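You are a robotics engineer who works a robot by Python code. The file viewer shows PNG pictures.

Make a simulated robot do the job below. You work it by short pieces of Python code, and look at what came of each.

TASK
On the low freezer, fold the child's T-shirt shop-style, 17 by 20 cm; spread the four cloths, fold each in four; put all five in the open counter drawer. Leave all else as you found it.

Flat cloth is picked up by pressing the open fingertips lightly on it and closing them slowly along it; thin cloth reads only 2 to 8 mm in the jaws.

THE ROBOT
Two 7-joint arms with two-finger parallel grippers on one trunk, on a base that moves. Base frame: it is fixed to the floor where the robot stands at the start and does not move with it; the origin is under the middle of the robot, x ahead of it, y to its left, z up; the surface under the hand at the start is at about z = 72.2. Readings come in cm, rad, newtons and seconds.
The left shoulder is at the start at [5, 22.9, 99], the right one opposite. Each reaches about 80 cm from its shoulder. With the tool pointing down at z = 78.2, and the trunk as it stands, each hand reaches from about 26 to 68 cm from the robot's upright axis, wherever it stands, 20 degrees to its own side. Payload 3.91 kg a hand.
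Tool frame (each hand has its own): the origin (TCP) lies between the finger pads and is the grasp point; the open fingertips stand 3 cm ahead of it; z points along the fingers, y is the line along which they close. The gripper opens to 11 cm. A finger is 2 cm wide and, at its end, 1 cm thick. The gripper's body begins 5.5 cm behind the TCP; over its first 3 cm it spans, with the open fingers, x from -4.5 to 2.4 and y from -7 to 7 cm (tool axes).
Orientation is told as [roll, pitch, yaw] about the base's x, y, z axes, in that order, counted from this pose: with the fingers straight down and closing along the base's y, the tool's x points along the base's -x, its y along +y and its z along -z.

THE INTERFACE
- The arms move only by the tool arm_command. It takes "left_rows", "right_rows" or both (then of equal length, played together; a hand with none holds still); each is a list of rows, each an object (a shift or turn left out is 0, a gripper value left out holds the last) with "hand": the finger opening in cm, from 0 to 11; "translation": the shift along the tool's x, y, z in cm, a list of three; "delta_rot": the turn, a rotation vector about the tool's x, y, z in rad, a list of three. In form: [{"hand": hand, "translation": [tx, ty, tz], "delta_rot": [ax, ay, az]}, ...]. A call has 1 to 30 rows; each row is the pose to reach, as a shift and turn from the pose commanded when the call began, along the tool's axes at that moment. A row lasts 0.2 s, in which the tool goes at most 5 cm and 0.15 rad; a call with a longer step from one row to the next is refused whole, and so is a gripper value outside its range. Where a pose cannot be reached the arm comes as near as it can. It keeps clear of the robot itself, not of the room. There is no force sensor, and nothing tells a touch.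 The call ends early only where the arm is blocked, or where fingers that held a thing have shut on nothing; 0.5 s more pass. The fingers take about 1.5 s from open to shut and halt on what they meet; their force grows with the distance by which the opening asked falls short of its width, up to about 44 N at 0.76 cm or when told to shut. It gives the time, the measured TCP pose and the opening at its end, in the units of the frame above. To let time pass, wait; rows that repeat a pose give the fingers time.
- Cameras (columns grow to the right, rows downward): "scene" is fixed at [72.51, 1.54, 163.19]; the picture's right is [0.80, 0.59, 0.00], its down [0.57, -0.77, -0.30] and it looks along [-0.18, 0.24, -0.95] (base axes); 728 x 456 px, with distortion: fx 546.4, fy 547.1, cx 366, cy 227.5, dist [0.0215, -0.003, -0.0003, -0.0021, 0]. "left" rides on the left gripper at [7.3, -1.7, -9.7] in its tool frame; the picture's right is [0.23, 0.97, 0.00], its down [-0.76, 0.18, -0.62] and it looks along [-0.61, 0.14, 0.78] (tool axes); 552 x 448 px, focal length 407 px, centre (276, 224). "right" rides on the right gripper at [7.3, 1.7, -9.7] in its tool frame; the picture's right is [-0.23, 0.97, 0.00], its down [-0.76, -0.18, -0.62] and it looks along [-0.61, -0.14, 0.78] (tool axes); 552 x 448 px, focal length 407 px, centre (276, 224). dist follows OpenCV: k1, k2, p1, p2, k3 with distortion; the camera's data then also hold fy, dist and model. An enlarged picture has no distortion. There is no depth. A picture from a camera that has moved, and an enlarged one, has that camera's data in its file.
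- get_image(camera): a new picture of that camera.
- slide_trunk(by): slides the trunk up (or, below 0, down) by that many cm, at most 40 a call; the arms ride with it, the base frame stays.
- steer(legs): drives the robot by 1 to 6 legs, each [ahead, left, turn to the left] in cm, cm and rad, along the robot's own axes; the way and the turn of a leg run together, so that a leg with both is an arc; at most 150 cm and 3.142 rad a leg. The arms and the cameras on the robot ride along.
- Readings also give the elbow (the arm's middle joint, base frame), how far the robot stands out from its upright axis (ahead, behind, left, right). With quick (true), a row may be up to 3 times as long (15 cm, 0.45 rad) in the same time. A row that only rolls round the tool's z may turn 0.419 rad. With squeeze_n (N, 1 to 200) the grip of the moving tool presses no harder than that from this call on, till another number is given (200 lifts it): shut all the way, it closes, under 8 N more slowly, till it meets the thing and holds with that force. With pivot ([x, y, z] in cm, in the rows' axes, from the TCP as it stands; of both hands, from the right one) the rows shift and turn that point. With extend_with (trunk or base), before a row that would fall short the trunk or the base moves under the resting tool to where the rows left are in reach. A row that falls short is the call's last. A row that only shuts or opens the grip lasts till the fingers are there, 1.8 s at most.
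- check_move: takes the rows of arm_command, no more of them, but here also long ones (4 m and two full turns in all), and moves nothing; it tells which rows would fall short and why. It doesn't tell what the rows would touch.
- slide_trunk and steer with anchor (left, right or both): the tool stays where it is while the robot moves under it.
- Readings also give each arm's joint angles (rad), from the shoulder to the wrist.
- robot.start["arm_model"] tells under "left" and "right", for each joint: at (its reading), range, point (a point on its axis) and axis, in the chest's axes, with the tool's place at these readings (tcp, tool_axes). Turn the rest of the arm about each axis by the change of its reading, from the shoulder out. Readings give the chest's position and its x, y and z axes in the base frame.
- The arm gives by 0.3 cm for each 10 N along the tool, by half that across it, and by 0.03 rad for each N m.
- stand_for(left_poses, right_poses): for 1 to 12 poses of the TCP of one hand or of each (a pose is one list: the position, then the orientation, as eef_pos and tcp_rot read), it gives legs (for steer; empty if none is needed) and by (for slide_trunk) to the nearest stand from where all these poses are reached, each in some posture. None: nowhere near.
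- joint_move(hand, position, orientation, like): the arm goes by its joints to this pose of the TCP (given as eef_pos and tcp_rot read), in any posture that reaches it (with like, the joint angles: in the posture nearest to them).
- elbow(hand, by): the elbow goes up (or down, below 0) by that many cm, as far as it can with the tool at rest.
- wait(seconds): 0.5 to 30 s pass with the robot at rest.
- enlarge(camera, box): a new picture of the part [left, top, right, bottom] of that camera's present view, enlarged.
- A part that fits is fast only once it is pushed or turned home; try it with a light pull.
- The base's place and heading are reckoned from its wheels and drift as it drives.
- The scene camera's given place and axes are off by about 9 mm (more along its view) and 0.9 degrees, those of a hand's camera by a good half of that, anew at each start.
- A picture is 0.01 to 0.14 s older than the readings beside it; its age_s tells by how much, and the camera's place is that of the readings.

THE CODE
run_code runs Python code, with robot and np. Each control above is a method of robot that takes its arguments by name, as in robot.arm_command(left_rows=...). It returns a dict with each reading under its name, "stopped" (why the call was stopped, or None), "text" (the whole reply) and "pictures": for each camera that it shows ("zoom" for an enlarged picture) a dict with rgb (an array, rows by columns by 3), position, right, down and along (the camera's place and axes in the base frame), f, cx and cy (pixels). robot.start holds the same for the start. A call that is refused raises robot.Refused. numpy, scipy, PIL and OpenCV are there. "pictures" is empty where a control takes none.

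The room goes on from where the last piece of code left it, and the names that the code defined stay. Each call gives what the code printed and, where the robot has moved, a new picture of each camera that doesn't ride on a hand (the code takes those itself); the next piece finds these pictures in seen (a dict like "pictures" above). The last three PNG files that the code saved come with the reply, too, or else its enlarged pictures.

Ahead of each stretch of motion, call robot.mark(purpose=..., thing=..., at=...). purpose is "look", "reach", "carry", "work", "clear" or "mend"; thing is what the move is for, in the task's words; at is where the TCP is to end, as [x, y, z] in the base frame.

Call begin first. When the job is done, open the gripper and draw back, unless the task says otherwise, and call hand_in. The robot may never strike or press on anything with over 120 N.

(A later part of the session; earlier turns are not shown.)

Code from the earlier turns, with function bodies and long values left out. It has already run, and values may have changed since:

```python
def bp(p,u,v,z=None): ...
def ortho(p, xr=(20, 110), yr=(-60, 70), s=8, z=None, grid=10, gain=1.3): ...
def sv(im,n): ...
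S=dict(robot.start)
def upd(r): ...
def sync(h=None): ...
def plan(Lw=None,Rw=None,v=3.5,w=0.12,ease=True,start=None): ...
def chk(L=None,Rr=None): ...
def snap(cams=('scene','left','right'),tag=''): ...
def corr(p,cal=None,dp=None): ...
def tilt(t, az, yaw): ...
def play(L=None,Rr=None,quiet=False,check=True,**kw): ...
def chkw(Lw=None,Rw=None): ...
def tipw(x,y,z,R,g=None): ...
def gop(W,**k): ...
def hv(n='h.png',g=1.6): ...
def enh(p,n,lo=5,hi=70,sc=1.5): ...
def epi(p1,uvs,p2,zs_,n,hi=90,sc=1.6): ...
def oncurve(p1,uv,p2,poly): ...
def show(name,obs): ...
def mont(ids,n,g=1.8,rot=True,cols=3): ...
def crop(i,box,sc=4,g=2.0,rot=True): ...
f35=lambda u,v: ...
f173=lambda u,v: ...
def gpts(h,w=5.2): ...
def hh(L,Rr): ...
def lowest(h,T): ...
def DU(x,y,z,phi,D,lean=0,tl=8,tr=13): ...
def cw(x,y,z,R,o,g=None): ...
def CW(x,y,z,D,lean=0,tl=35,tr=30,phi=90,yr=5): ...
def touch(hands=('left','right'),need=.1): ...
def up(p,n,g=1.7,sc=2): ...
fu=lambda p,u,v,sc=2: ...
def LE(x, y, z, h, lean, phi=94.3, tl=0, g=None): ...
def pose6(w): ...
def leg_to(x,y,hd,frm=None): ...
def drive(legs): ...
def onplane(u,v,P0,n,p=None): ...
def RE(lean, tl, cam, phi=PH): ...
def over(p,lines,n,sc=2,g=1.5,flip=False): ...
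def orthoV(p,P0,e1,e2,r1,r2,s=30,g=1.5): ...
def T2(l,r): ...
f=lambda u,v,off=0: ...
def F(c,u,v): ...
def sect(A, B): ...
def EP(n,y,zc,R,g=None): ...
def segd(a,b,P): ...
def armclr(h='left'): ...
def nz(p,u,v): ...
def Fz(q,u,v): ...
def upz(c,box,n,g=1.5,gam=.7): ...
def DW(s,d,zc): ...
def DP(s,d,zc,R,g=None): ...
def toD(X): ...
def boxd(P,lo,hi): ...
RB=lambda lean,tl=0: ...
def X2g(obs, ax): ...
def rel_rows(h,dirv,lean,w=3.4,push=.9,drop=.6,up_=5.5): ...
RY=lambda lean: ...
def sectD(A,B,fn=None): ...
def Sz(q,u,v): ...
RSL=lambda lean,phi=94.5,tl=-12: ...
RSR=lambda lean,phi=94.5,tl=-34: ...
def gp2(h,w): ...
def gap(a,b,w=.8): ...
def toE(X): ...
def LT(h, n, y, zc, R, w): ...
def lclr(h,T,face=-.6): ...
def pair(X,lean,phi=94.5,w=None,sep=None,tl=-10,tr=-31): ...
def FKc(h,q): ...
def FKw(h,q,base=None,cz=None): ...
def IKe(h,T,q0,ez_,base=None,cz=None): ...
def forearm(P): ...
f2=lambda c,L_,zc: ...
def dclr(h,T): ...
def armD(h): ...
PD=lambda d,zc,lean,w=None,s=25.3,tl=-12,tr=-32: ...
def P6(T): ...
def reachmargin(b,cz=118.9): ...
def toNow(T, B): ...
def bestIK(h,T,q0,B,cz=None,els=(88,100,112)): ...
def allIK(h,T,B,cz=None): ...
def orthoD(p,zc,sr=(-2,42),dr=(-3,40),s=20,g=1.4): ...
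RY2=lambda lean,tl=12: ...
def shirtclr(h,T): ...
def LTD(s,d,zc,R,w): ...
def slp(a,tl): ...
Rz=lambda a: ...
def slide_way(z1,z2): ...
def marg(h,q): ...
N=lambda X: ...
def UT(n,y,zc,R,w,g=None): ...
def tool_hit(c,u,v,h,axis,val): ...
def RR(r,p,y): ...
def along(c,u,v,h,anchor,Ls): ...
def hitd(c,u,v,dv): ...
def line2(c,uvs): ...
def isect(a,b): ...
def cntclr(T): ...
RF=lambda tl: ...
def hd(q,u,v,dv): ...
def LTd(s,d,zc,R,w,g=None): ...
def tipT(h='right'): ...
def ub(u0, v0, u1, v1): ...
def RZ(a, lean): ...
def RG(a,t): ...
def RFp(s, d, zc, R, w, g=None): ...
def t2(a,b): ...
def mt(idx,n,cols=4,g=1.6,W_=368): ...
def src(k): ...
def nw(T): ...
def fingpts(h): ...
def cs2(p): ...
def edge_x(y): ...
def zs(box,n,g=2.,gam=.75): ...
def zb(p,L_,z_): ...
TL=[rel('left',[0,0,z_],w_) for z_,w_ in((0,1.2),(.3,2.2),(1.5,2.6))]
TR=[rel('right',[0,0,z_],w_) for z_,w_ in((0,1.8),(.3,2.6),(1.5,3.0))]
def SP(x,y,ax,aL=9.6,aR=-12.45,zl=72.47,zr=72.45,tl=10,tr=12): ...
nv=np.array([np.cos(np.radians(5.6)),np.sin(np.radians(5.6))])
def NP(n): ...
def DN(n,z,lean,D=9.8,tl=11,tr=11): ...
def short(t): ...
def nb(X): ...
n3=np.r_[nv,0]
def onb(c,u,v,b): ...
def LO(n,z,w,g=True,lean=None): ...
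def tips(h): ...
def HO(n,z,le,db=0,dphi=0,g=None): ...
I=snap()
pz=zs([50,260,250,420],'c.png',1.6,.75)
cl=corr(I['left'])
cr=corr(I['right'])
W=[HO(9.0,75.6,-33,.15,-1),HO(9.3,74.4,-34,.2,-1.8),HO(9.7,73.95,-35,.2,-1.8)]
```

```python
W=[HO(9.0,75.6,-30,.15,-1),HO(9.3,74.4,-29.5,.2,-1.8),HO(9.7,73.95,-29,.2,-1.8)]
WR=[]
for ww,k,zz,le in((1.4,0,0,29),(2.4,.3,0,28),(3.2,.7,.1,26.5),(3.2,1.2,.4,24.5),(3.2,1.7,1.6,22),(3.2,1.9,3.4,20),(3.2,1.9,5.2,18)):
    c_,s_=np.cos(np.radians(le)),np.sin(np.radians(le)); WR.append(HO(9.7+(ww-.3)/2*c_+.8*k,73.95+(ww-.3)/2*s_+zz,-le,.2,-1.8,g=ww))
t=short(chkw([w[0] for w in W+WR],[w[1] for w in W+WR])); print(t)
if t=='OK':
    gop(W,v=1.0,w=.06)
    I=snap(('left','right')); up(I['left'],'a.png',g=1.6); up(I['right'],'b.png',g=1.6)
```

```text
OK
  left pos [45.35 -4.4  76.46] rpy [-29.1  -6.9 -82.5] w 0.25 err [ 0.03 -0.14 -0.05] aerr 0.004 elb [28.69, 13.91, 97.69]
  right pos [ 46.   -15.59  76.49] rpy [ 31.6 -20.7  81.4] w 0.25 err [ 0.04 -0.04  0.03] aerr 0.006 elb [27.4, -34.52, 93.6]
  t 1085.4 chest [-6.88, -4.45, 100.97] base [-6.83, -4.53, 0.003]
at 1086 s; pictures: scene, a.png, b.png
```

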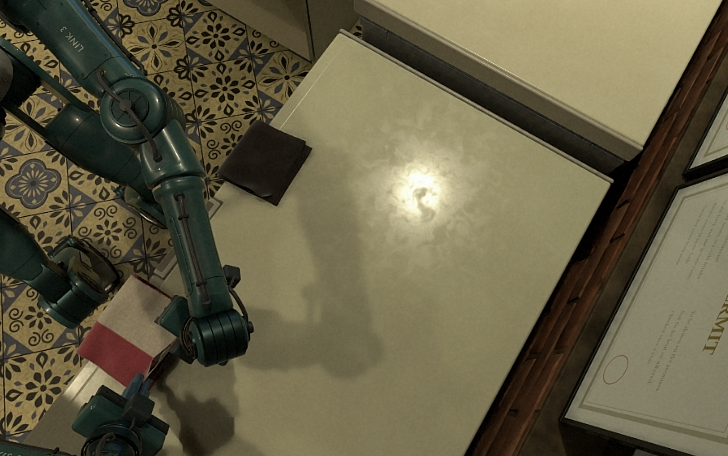

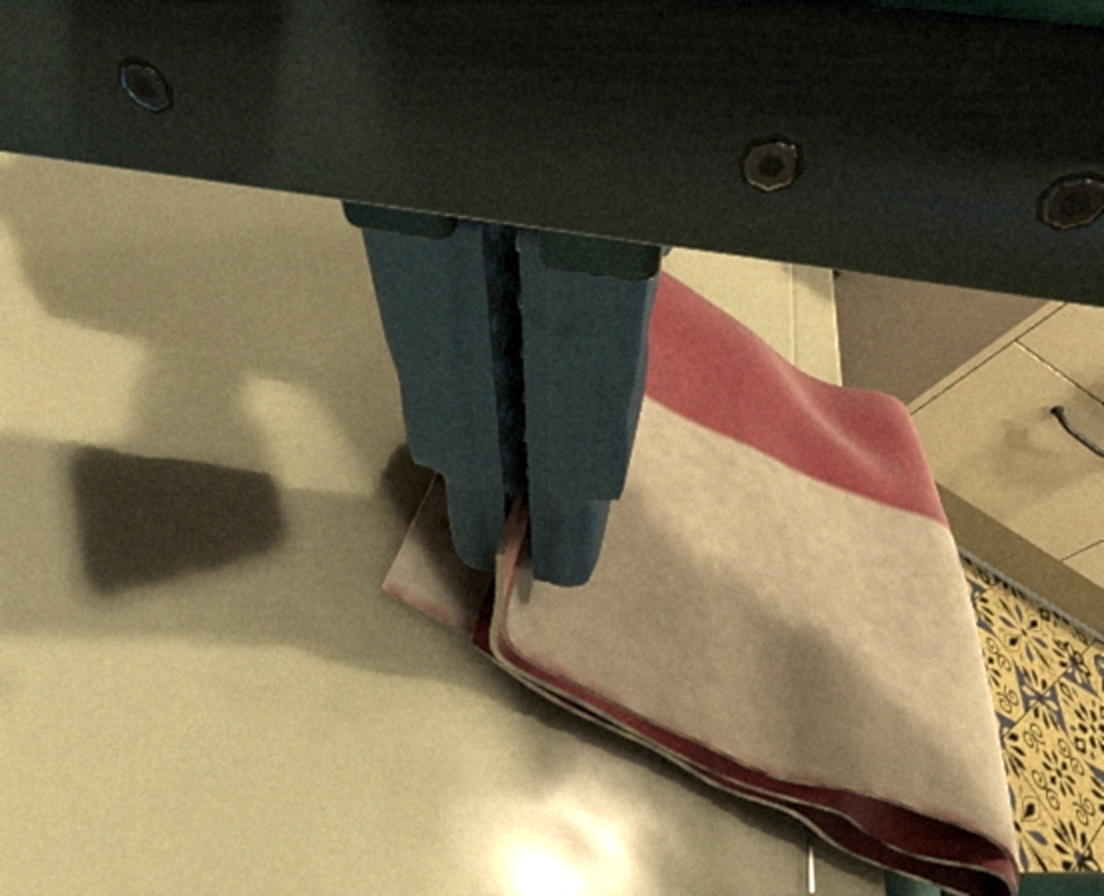

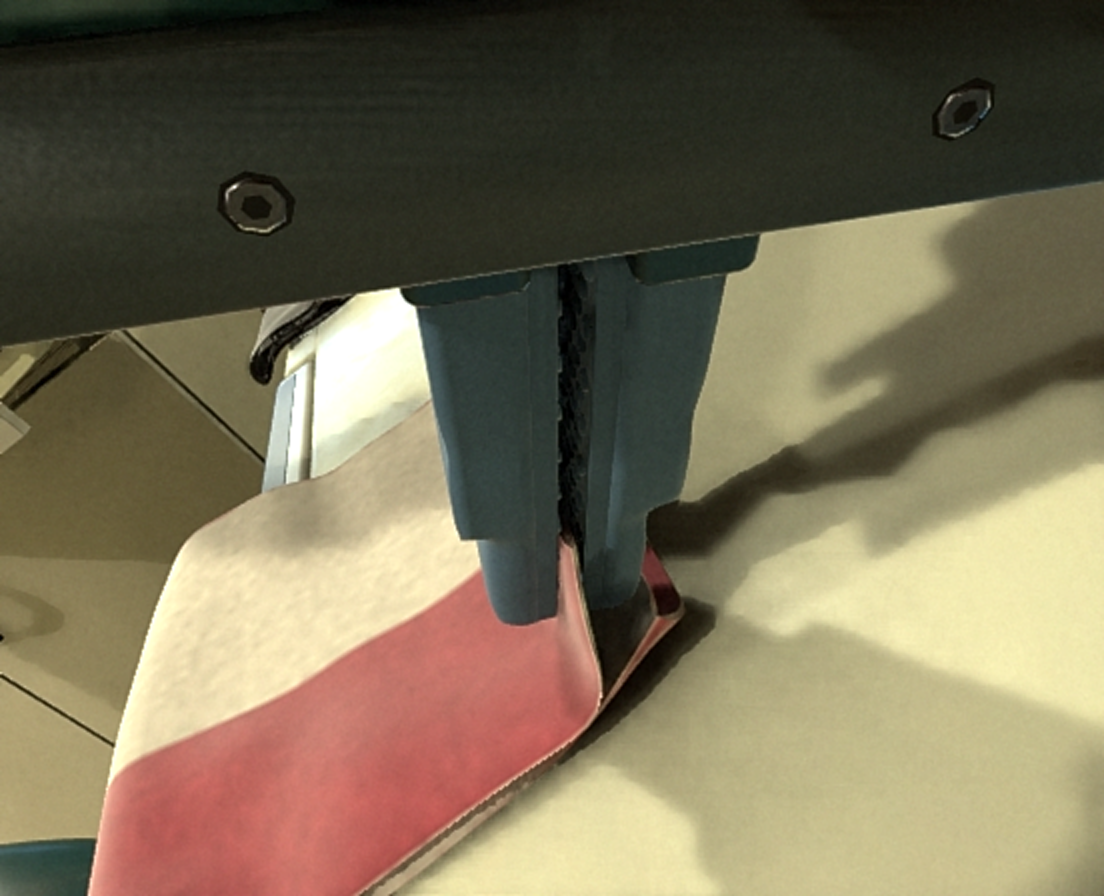

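```python
robot.mark(purpose='clear',thing='striped cloth',at=list(np.round(WR[-1][0][0],1)))
play([w[0] for w in WR],[w[1] for w in WR])
I=snap(); up(I['left'],'a.png',g=1.6); up(I['right'],'b.png',g=1.6)
pz=zs([50,260,250,420],'c.png',1.6,.75)
```

```text
left pos [47.72 -4.07 82.38] rpy [-18.1  -7.4 -83.8] w 3.2 err [ 0.03 -0.06  0.  ] aerr 0.004 elb [29.11, 16.6, 102.6]
  right pos [ 48.38 -15.29  82.41] rpy [ 19.4 -22.5  86. ] w 3.22 err [0.01 0.01 0.1 ] aerr 0.005 elb [27.51, -36.19, 96.49]
  t 1087.5 chest [-6.88, -4.45, 100.94] base [-6.83, -4.53, 0.003]
at 1088 s; pictures: scene, a.png, b.png, c.png
```

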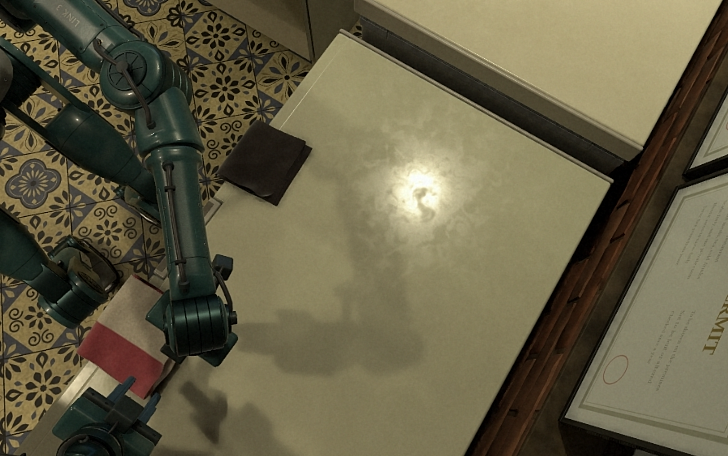

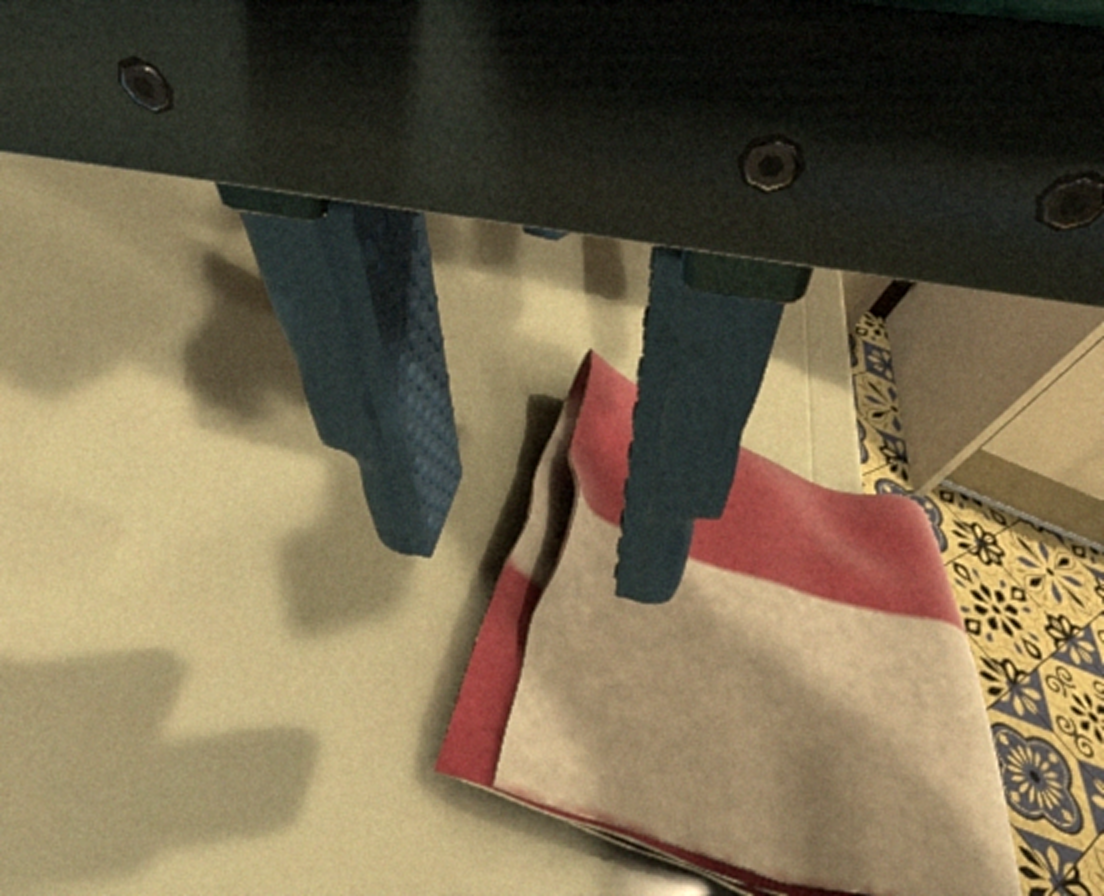

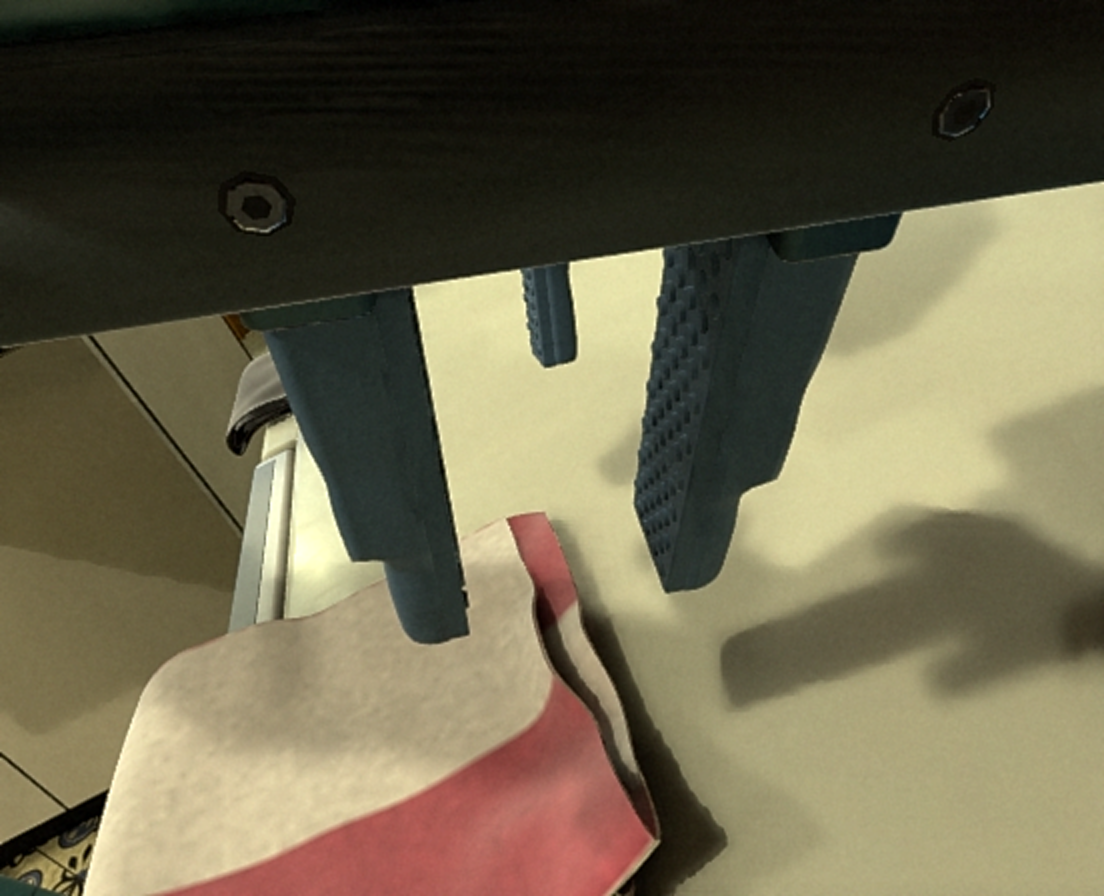

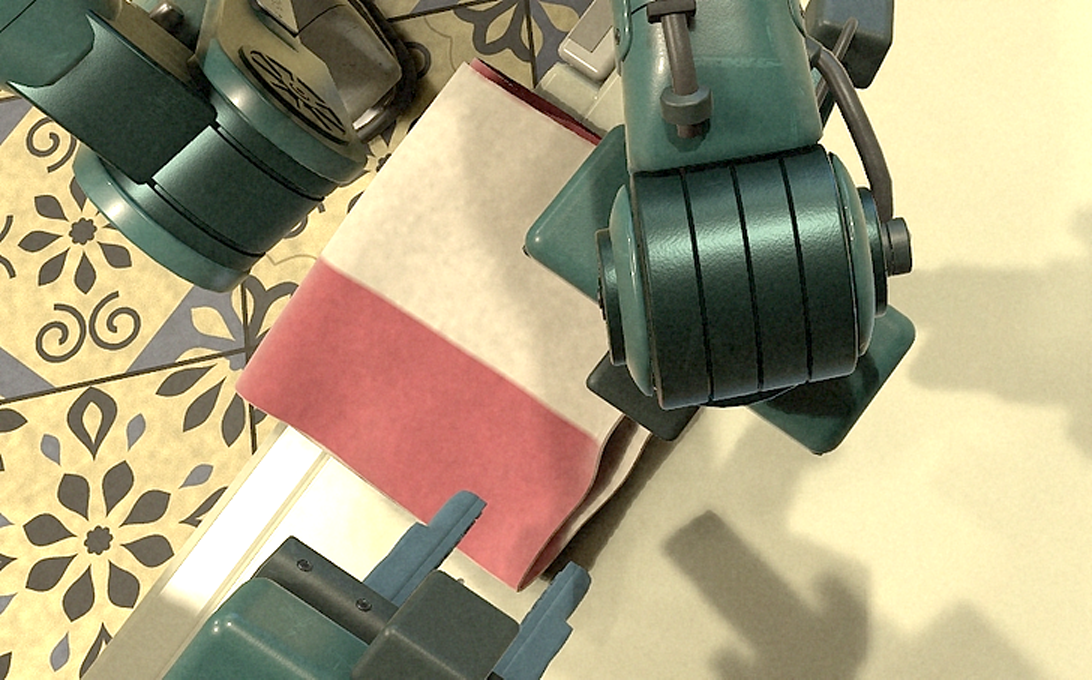

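```python
print(S['left_joint angles'],S['right_joint angles'])
yB,yS=24.4,-10.7
def CP(y,n,z,le,tl,w=None):
    c=np.array([edge_x(y),y])+n*nv; return tipw(c[0],c[1],z,RE(le,tl,'L',95.6),w)
def nwz(T,B,dz): q=toNow(T,B); return (q[0]-[0,0,dz],q[1],q[2])
for B,dz in (((-6.83,-4.53,0.003),0),((-11,-4,0.1),0),((-11,-4,0.1),6),((-13,-3,0.2),6),((-14,-5,0.1),6),((-15,0,0.25),6)):
    Lq=[nwz(t,B,dz) for t in (CP(yB,0,82,20,6),CP(yB,-3,78,48,4),CP(yB,-1.5,71,58,4))]
    Rq=[nwz(t,B,dz) for t in (tipw(42,-14,84,tilt(10,0,180)),CP(yS,0,82,20,0),CP(yS,-3,78,48,0),CP(yS,-1.5,71,58,0))]
    print(B,dz,'L:',short(chkw(Lq,None)),'R:',short(chkw(None,Rq)))
    for ez_ in (90,105):
        q,P,er=IKe('left',CP(yB,-1.5,71,58,4),np.array(S['left_joint angles']),ez_,B,101+dz); print('    elbow',np.round(P[3],1),np.round(q,2),round(er,2))
```

```text
[1.637, 0.007, -1.784, 0.719, 2.089, -1.611, -0.792] [1.401, 0.347, -1.264, 0.925, -1.333, 1.724, 2.176]
(-6.83, -4.53, 0.003) 0 L: left hand would fall short: row 2, 3 (row 2: joint 4 at its end (1 is at the shoulder); short by 4.5 cm and 0.349 rad R: right hand would fall short: row 2, 3, 4 (row 2: joint 3, 7 at its end (1 is at the shoulder); short by 4.2 cm and 2.129 rad
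    elbow [-6.8 46.9 89.6] [-0.55  1.19 -0.29  2.46 -0.37 -0.93 -0.1 ] 0.88
    elbow [ 5.8 48.4 98.8] [ 1.5   1.35 -2.52  2.46 -0.49 -1.16  0.46] 0.88
(-11, -4, 0.1) 0 L: left hand would fall short: row 2 (row 2: joint 4 at its end (1 is at the shoulder); short by 0.5 cm and 0.035 rad R: right hand would fall short: row 2, 3, 4 (row 2: joint 3, 7 at its end (1 is at the shoulder); short by 4.2 cm and 2.147 rad
    elbow [-5.2 48.2 90. ] [ 0.43  1.22 -1.15  2.35 -0.19 -1.02 -0.06] 0.0
    elbow [  5.3  47.2 100.7] [ 1.65  1.06 -2.52  2.35 -0.27 -1.14  0.52] 0.0
(-11, -4, 0.1) 6 L: OK R: right hand would fall short: row 2, 3, 4 (row 2: joint 3, 7 at its end (1 is at the shoulder); short by 4.2 cm and 2.164 rad
    elbow [-8.8 45.3 90. ] [ 0.04  1.04 -0.83  2.19 -0.33 -0.88 -0.17] 0.0
    elbow [  8.2  45.4 103.5] [ 1.47  0.94 -2.52  2.19 -0.4  -1.18  0.67] 0.0
(-13, -3, 0.2) 6 L: OK R: OK
    elbow [-8. 46. 90.] [ 0.48  0.95 -1.22  2.09 -0.25 -0.92 -0.14] 0.0
    elbow [  7.3  44.2 104.6] [ 1.54  0.71 -2.52  2.09 -0.28 -1.13  0.72] 0.0
(-14, -5, 0.1) 6 L: OK R: right hand would fall short: row 2, 3, 4 (row 2: joint 3, 7 at its end (1 is at the shoulder); short by 4.0 cm and 2.094 rad
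    elbow [-9.9 44.3 90. ] [ 0.16  1.02 -0.86  2.11 -0.25 -0.84 -0.2 ] 0.0
    elbow [  6.   44.  104.5] [ 1.52  0.91 -2.52  2.11 -0.35 -1.09  0.69] 0.0
(-15, 0, 0.25) 6 L: OK R: OK
    elbow [-6.1 47.5 90. ] [ 0.73  0.8  -1.46  2.   -0.21 -0.99 -0.08] 0.0
    elbow [  7.6  43.7 105. ] [ 1.56  0.5  -2.49  2.   -0.16 -1.13  0.75] 0.0
at 1088 s; pictures: scene
```

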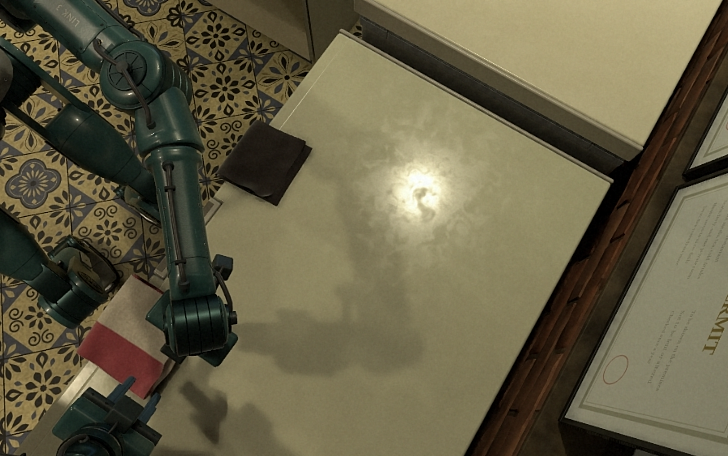

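```python
dpts=[np.array([0.2,41.9,z_])+t*np.array([-44,-3.1,0]) for t in np.linspace(0,1,23) for z_ in(91.8,85,78)]+[np.array([-7,41.5,90])+t*np.array([-2.3,30,0]) for t in np.linspace(0,1,16)]
for B,dz in (((-13,-8,0.1),7),((-13,-12,0.1),7),((-14,-15,0.12),7),((-13,-12,0.1),11)):
    print(B,dz)
    for ez_ in (86,95,106):
        q,P,er=IKe('left',CP(yB,-1.5,71,52,7),np.array(S['left_joint angles']),ez_,B,101+dz); print('    elbow',np.round(P[3],1),np.round(q,2),round(er,2),round(min(min(segd(P[3],P[k],X) for X in dpts) for k in(1,5)),1))
    Lq=[nwz(t,B,dz) for t in (CP(yB,0,82,20,7),CP(yB,-3,78,46,7),CP(yB,-1.5,71,52,7))]
    _,Rq=plan(None,[nwz(t,B,dz) for t in (tipw(42,-14,84,tilt(10,0,180)),CP(yS,0,82,20,0),CP(yS,-3,78,46,0),CP(yS,-1.5,71,52,0))],v=4,w=.14)
    print('  L:',short(chkw(Lq,None)),'R:',short(chk(None,Rq)))
```

```text
(-13, -8, 0.1) 7
    elbow [-15.5  36.6  86. ] [-0.22  0.79 -0.25  2.09  0.22 -0.74 -0.91] 0.0 4.3
    elbow [-9.1 43.5 95. ] [ 0.21  1.17 -0.9   2.09 -0.05 -0.7  -0.21] 0.0 1.8
    elbow [  2.3  43.6 106. ] [ 1.54  1.09 -2.48  2.09 -0.34 -0.82  0.59] 0.0 9.9
  L: OK R: right hand would fall short: row 24, 25, 26, 27 (row 24: joint 3, 7 at its end (1 is at the shoulder); short by 0.4 cm and 1.937 r
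(-13, -12, 0.1) 7
    elbow [-16.9  32.2  86. ] [-0.29  0.77 -0.09  2.03  0.42 -0.69 -1.12] 0.0 8.5
    elbow [-12.   39.4  95. ] [-0.04  1.18 -0.58  2.03  0.08 -0.57 -0.39] 0.0 3.6
    elbow [ -1.5  41.  106. ] [ 1.53  1.22 -2.43  2.03 -0.38 -0.66  0.55] 0.0 9.7
  L: OK R: right hand would fall short: row 24 (row 24: the arm would meet the other arm; short by 0.8 cm and 4.939 rad
(-14, -15, 0.12) 7
    elbow [-17.4  29.5  86. ] [-0.23  0.78 -0.07  1.94  0.56 -0.66 -1.26] 0.0 11.2
    elbow [-13.5  36.5  95. ] [-0.    1.17 -0.56  1.94  0.23 -0.49 -0.54] 0.0 5.5
    elbow [ -4.   38.3 106. ] [ 1.52  1.24 -2.38  1.94 -0.39 -0.54  0.54] 0.0 10.6
  L: OK R: right hand would fall short: row 16, 17, 18, 19, 20, 21, 22, 23, 24 (row 16: the arm would meet the other arm; short by 0.8 cm and
(-13, -12, 0.1) 11
    elbow [-17.7  26.6  86. ] [-0.29  0.54 -0.    1.92  0.49 -0.66 -1.44] 0.0 14.1
    elbow [-13.2  37.1  95. ] [-0.12  1.03 -0.5   1.92  0.06 -0.51 -0.53] 0.0 5.0
    elbow [ -1.9  40.6 106. ] [ 1.16  1.2  -2.11  1.92 -0.46 -0.64  0.54] 0.0 9.8
  L: OK R: right hand would fall short: row 24 (row 24: the arm would meet the other arm; short by 0.8 cm and 5.149 rad
at 1088 s; pictures: scene
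```

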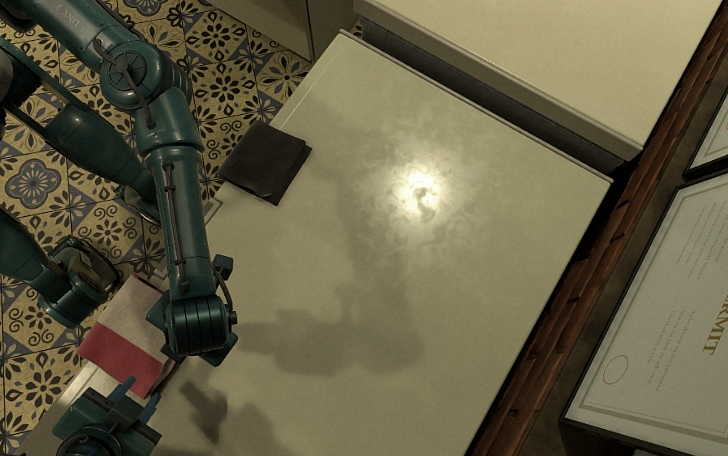

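```python
BD=(-13,-3,0.2)
robot.mark(purpose='reach',thing='folded brown and striped cloths (their overhanging spines)',at=list(np.round(CP(yB,-1,72.7,52,7)[0],1)))
tL=toNow(CP(yB,-1.5,83,24,7,6),BD); tR=toNow(CP(yS,-1.5,83,24,0,6),BD); print(np.round(tL[0],1),np.round(tR[0],1))
r=robot.slide_trunk(by=7); upd(r); sync()
Lw=[tipw(46,6,86,RE(0,8,'L',90),4.5),tL]; Rw=[tipw(43,-19,86,tilt(8,60,170),4.5),tR]
L,Rr=plan(Lw,Rw,v=3.4,w=.14); t=chk(L,Rr); print(len(L),hh(L,Rr).min(),short(t))
if 'every row' in t:
    play(L,Rr); print(armclr())
    r=drive([leg_to(BD[0],BD[1],np.degrees(BD[2]))]); print(armclr())
    I=snap(); up(I['left'],'a.png',g=1.8); up(I['right'],'b.png',g=1.5)
    sv(ortho(cs2(I['scene']),(24,52),(-22,36),s=18,z=72.8,grid=2,gain=1.8),'o.png')
```

```text
[39.2 14.3 85.7] [ 35.7 -21.1  85.7]
24 5.9 OK
  left pos [39.13 14.27 85.61] rpy [ 24.1  -6.7 -98.2] w 5.87 err [-0.06 -0.05 -0.06] aerr 0.008 elb [17.6, 42.3, 111.89]
  right pos [ 35.7  -21.13  85.79] rpy [ 24.    0.3 -95.7] w 5.92 err [0.03 0.   0.1 ] aerr 0.005 elb [19.9, -49.3, 105.42]
  t 1094.2 chest [-6.87, -4.46, 108.08] base [-6.83, -4.53, 0.003]
26.6
None : [[0.9807, 0.1956, 0.0002], [-0.1956, 0.9807, -0.0002], [-0.0002, 0.0001, 1.0]]
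  left pos [28.39 24.53 85.66] rpy [ 24.1  -6.7 -86.8] w 5.87 err [0. 0. 0.] aerr 0.000 elb [1.78, 47.8, 112.0]
  right pos [ 31.99 -10.83  85.78] rpy [ 23.9   0.3 -84.4] w 5.92 err [0. 0. 0.] aerr 0.000 elb [22.1, -41.6, 105.3]
  t 1095.6 chest [-12.98, -2.93, 108.08] base [-13.12, -2.98, 0.194]
18.9
at 1096 s; pictures: scene, a.png, b.png, o.png
```

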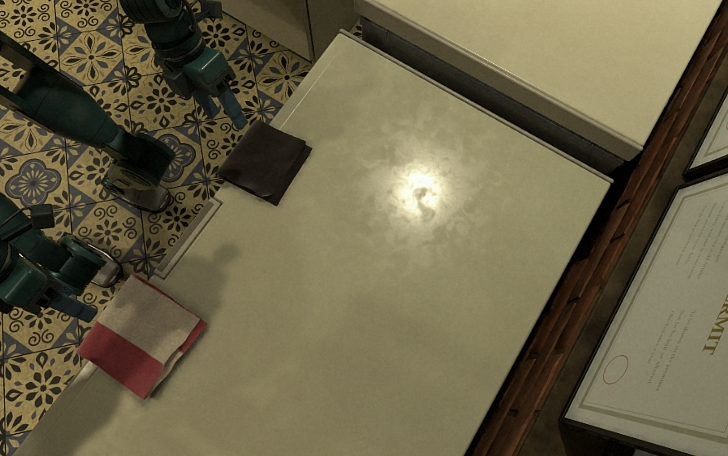

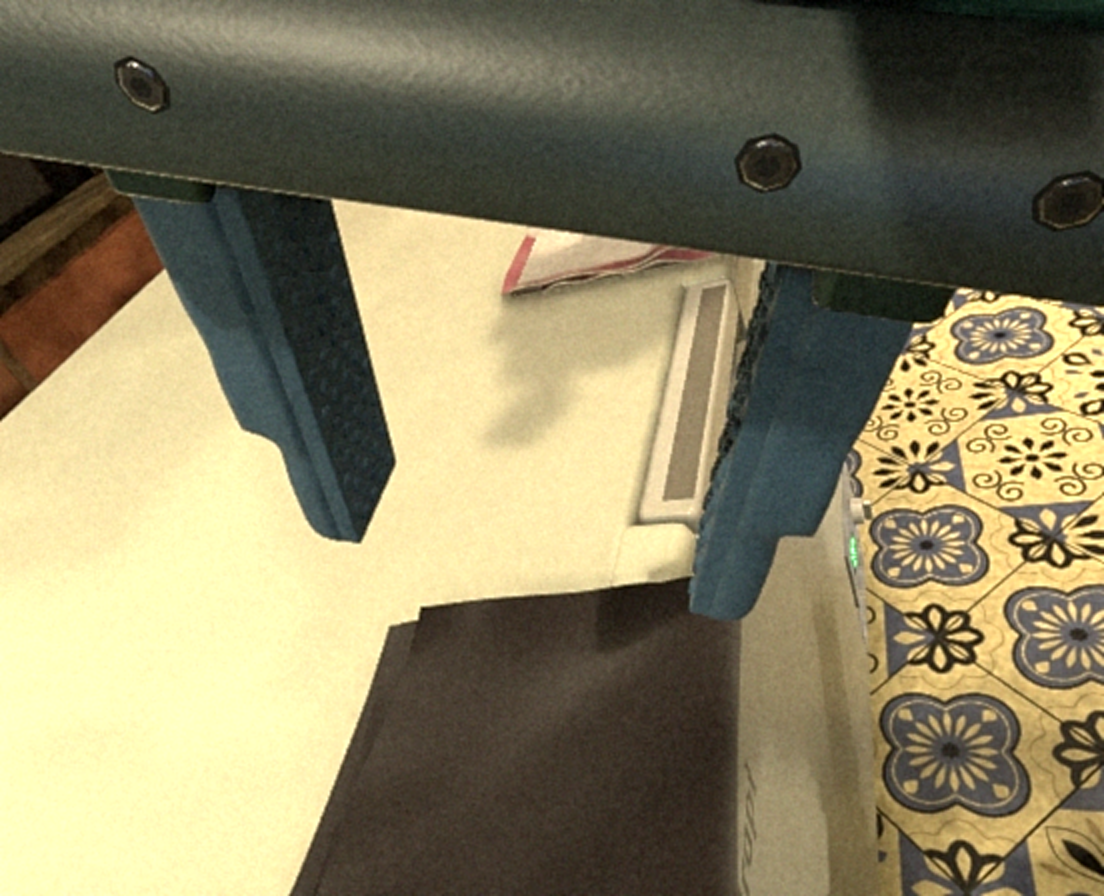

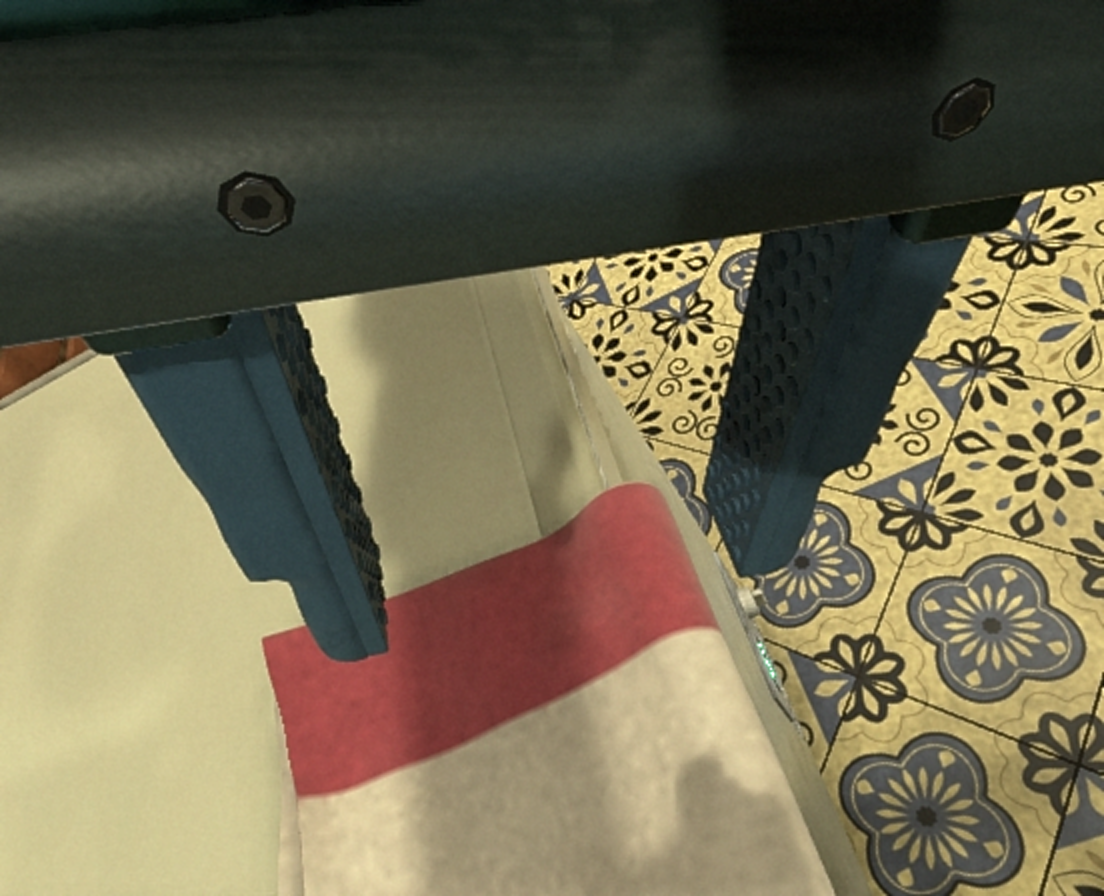

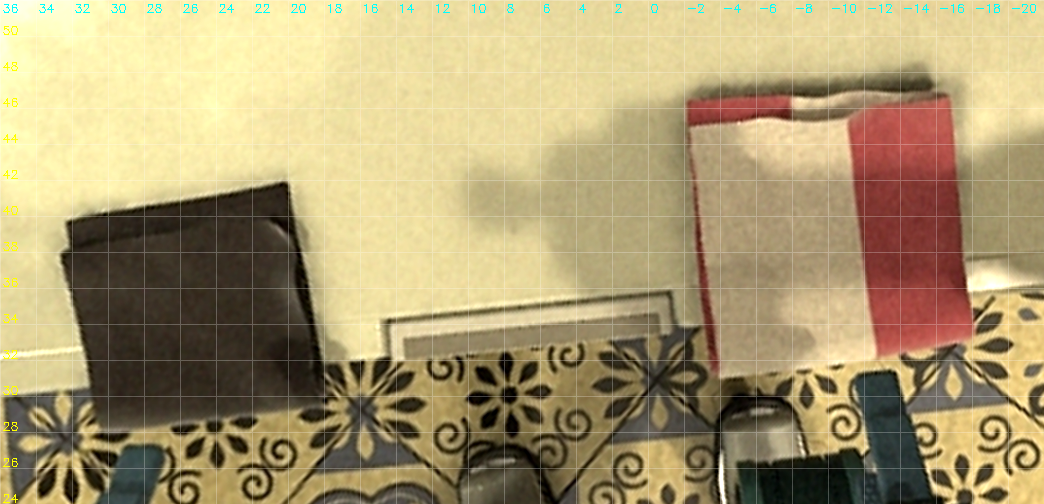

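```python
sync()
def LP(y,n,z,w,le=52,tl=0,g=True):
    u_=np.array([np.cos(np.radians(le)),np.sin(np.radians(le))]); c=np.array([n,z])+u_*w/2
    T=CP(y,c[0],c[1],le,tl,w if g else None); return T
yB,yS=24.6,-10.55
Lw=[LP(yB,-4.6,75,6.5,42,7),LP(yB,-4.2,70.8,6.5,52,7),LP(yB,-3.2,69.5,6.5,53,7)]
Rw=[LP(yS,-4.6,75,6.5,42,0),LP(yS,-4.2,70.8,6.5,52,0),LP(yS,-3.2,69.7,6.5,53,0)]
L,Rr=plan(Lw,Rw,v=2.2,w=.11); print(len(L),short(chk(L,Rr)))
k=len(L)//2+1
play(L[:k],Rr[:k]); print(armclr(),S['left_joint angles'])
if armclr()>12.5:
    play(L[k:],Rr[k:]); print(armclr(),S['left_joint angles'])
I=snap(); up(I['left'],'a.png',g=1.9); up(I['right'],'b.png',g=1.5)
```

```text
7 right hand would fall short: row 6, 7 (row 6: joint 3, 5 at its end (1 is at the shoulder); short by 1.8 cm and 0.07 rad
  left pos [26.84 24.56 78.67] rpy [ 44.   -5.2 -89.2] w 6.46 err [-0.05  0.01  0.05] aerr 0.003 elb [-0.3, 48.89, 105.29]
  right pos [ 30.34 -10.9   78.61] rpy [ 43.6   0.2 -84.5] w 6.43 err [-0.03  0.06 -0.01] aerr 0.004 elb [21.8, -40.72, 100.79]
  t 1096.9 chest [-12.99, -2.94, 108.07] base [-13.16, -2.97, 0.194]
10.0 [1.466, 1.016, -2.065, 2.208, 0.286, -0.894, 0.058]
at 1097 s; pictures: scene, a.png, b.png
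```

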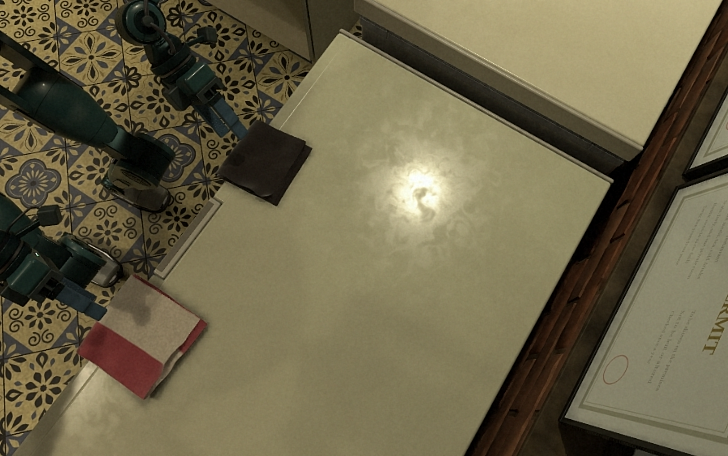

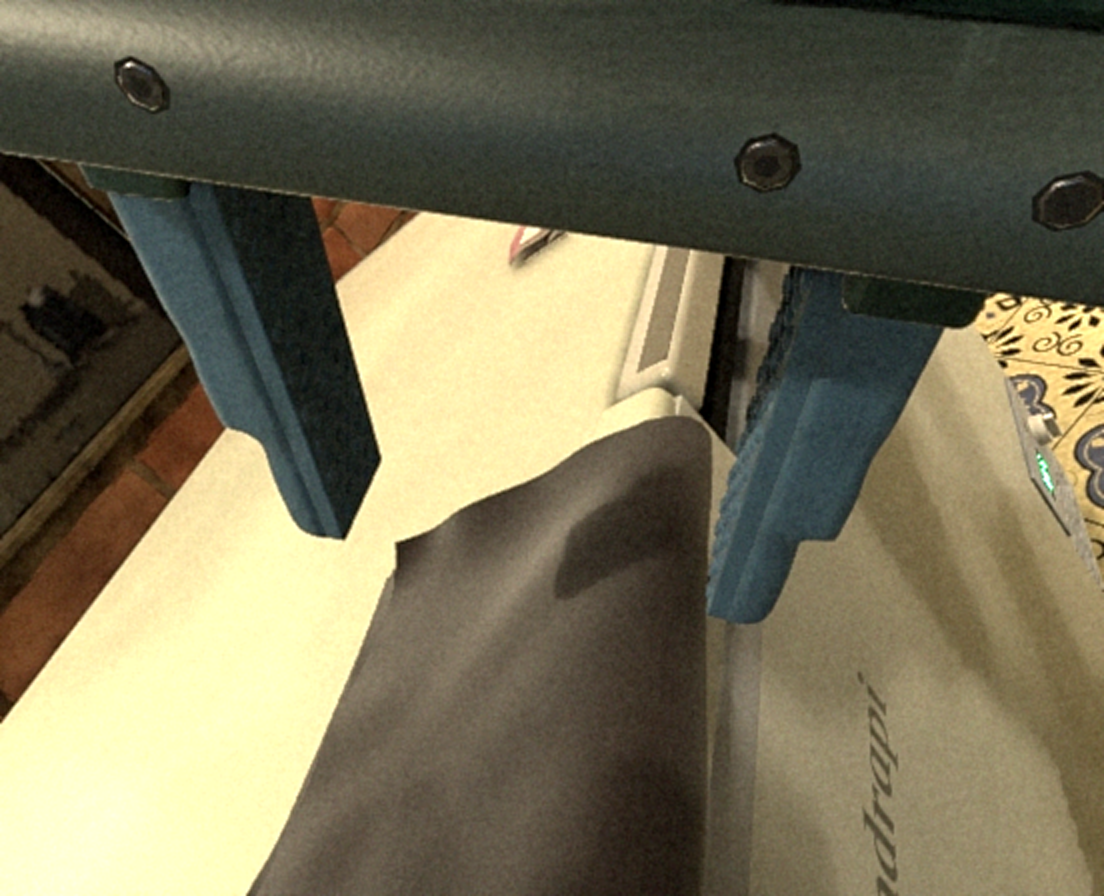

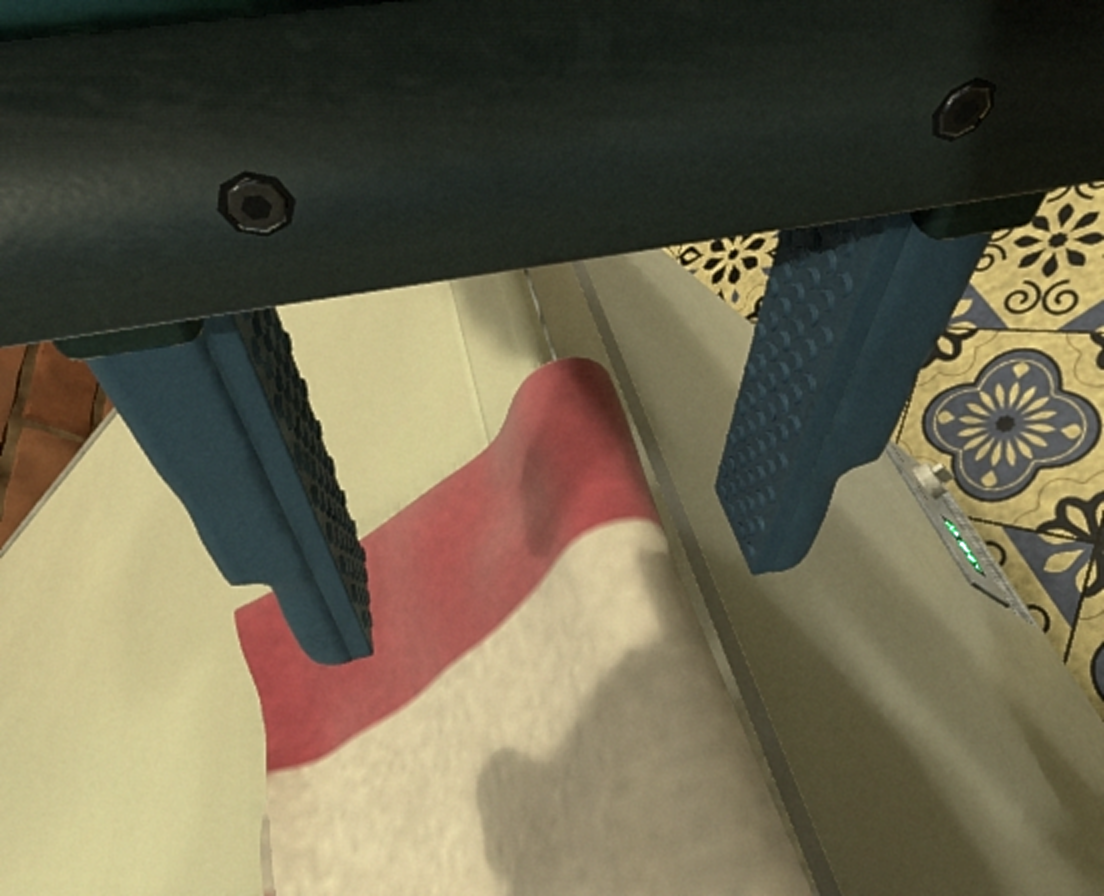

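```python
r=robot.elbow(hand='left',by=4); upd(r); print(r['stopped'],S['left_elbow'],armclr(),S['left_joint angles'],S['right_joint angles'])
for le,tl in ((53,0),(49,0),(46,0),(50,-6)):
    print(le,tl,short(chkw(None,[LP(yS,-4.2,70.8,6.5,le,tl),LP(yS,-3.2,69.6,6.5,le,tl),LP(yS,-1,69.7,6.5,le,tl),LP(yS,-1,73,0.5,le,tl)])))
print(short(chkw([LP(yB,-4.2,70.8,6.5,50,7),LP(yB,-3.2,69.4,6.5,50,7),LP(yB,-1,69.5,6.5,50,7)],None)))
```

```text
None [2.61, 47.61, 109.6] 13.1 [1.717, 0.908, -2.367, 2.206, 0.223, -0.846, 0.288] [1.279, 0.801, -1.899, 2.29, -2.852, 1.47, 0.262]
53 0 right hand would fall short: row 1, 2, 3, 4 (row 1: joint 3, 5 at its end (1 is at the shoulder); short by 1.5 cm and 0.07 rad
49 0 right hand would fall short: row 1, 2 (row 1: joint 3, 5 at its end (1 is at the shoulder); short by 0.5 cm and 0.017 rad
46 0 OK
50 -6 right hand would fall short: row 1, 2, 3, 4 (row 1: joint 3, 5 at its end (1 is at the shoulder); short by 2.0 cm and 0.087 rad
OK
at 1098 s; pictures: scene
```

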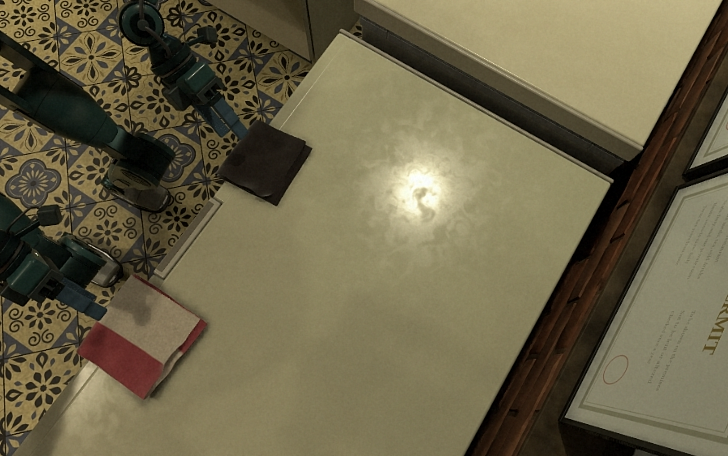

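```python
Lw=[LP(yB,-4.0,71.3,6.5,46,7),LP(yB,-3.0,69.5,6.5,47,7)]
Rw=[LP(yS,-4.0,71.3,6.5,45,0),LP(yS,-3.0,69.7,6.5,46,0)]
L,Rr=plan(Lw,Rw,v=1.5,w=.1); print(len(L),short(chk(L,Rr)))
play(L[:3],Rr[:3],quiet=True); print(armclr(),S['left_elbow'])
if armclr()>9.5:
    play(L[3:],Rr[3:]); print(armclr(),S['left_joint angles'],S['right_joint angles'])
I=snap(); up(I['left'],'a.png',g=1.9); up(I['right'],'b.png',g=1.5)
```

```text
5 OK
9.4 [1.71, 47.88, 104.9]
at 1099 s; pictures: scene, a.png, b.png
```

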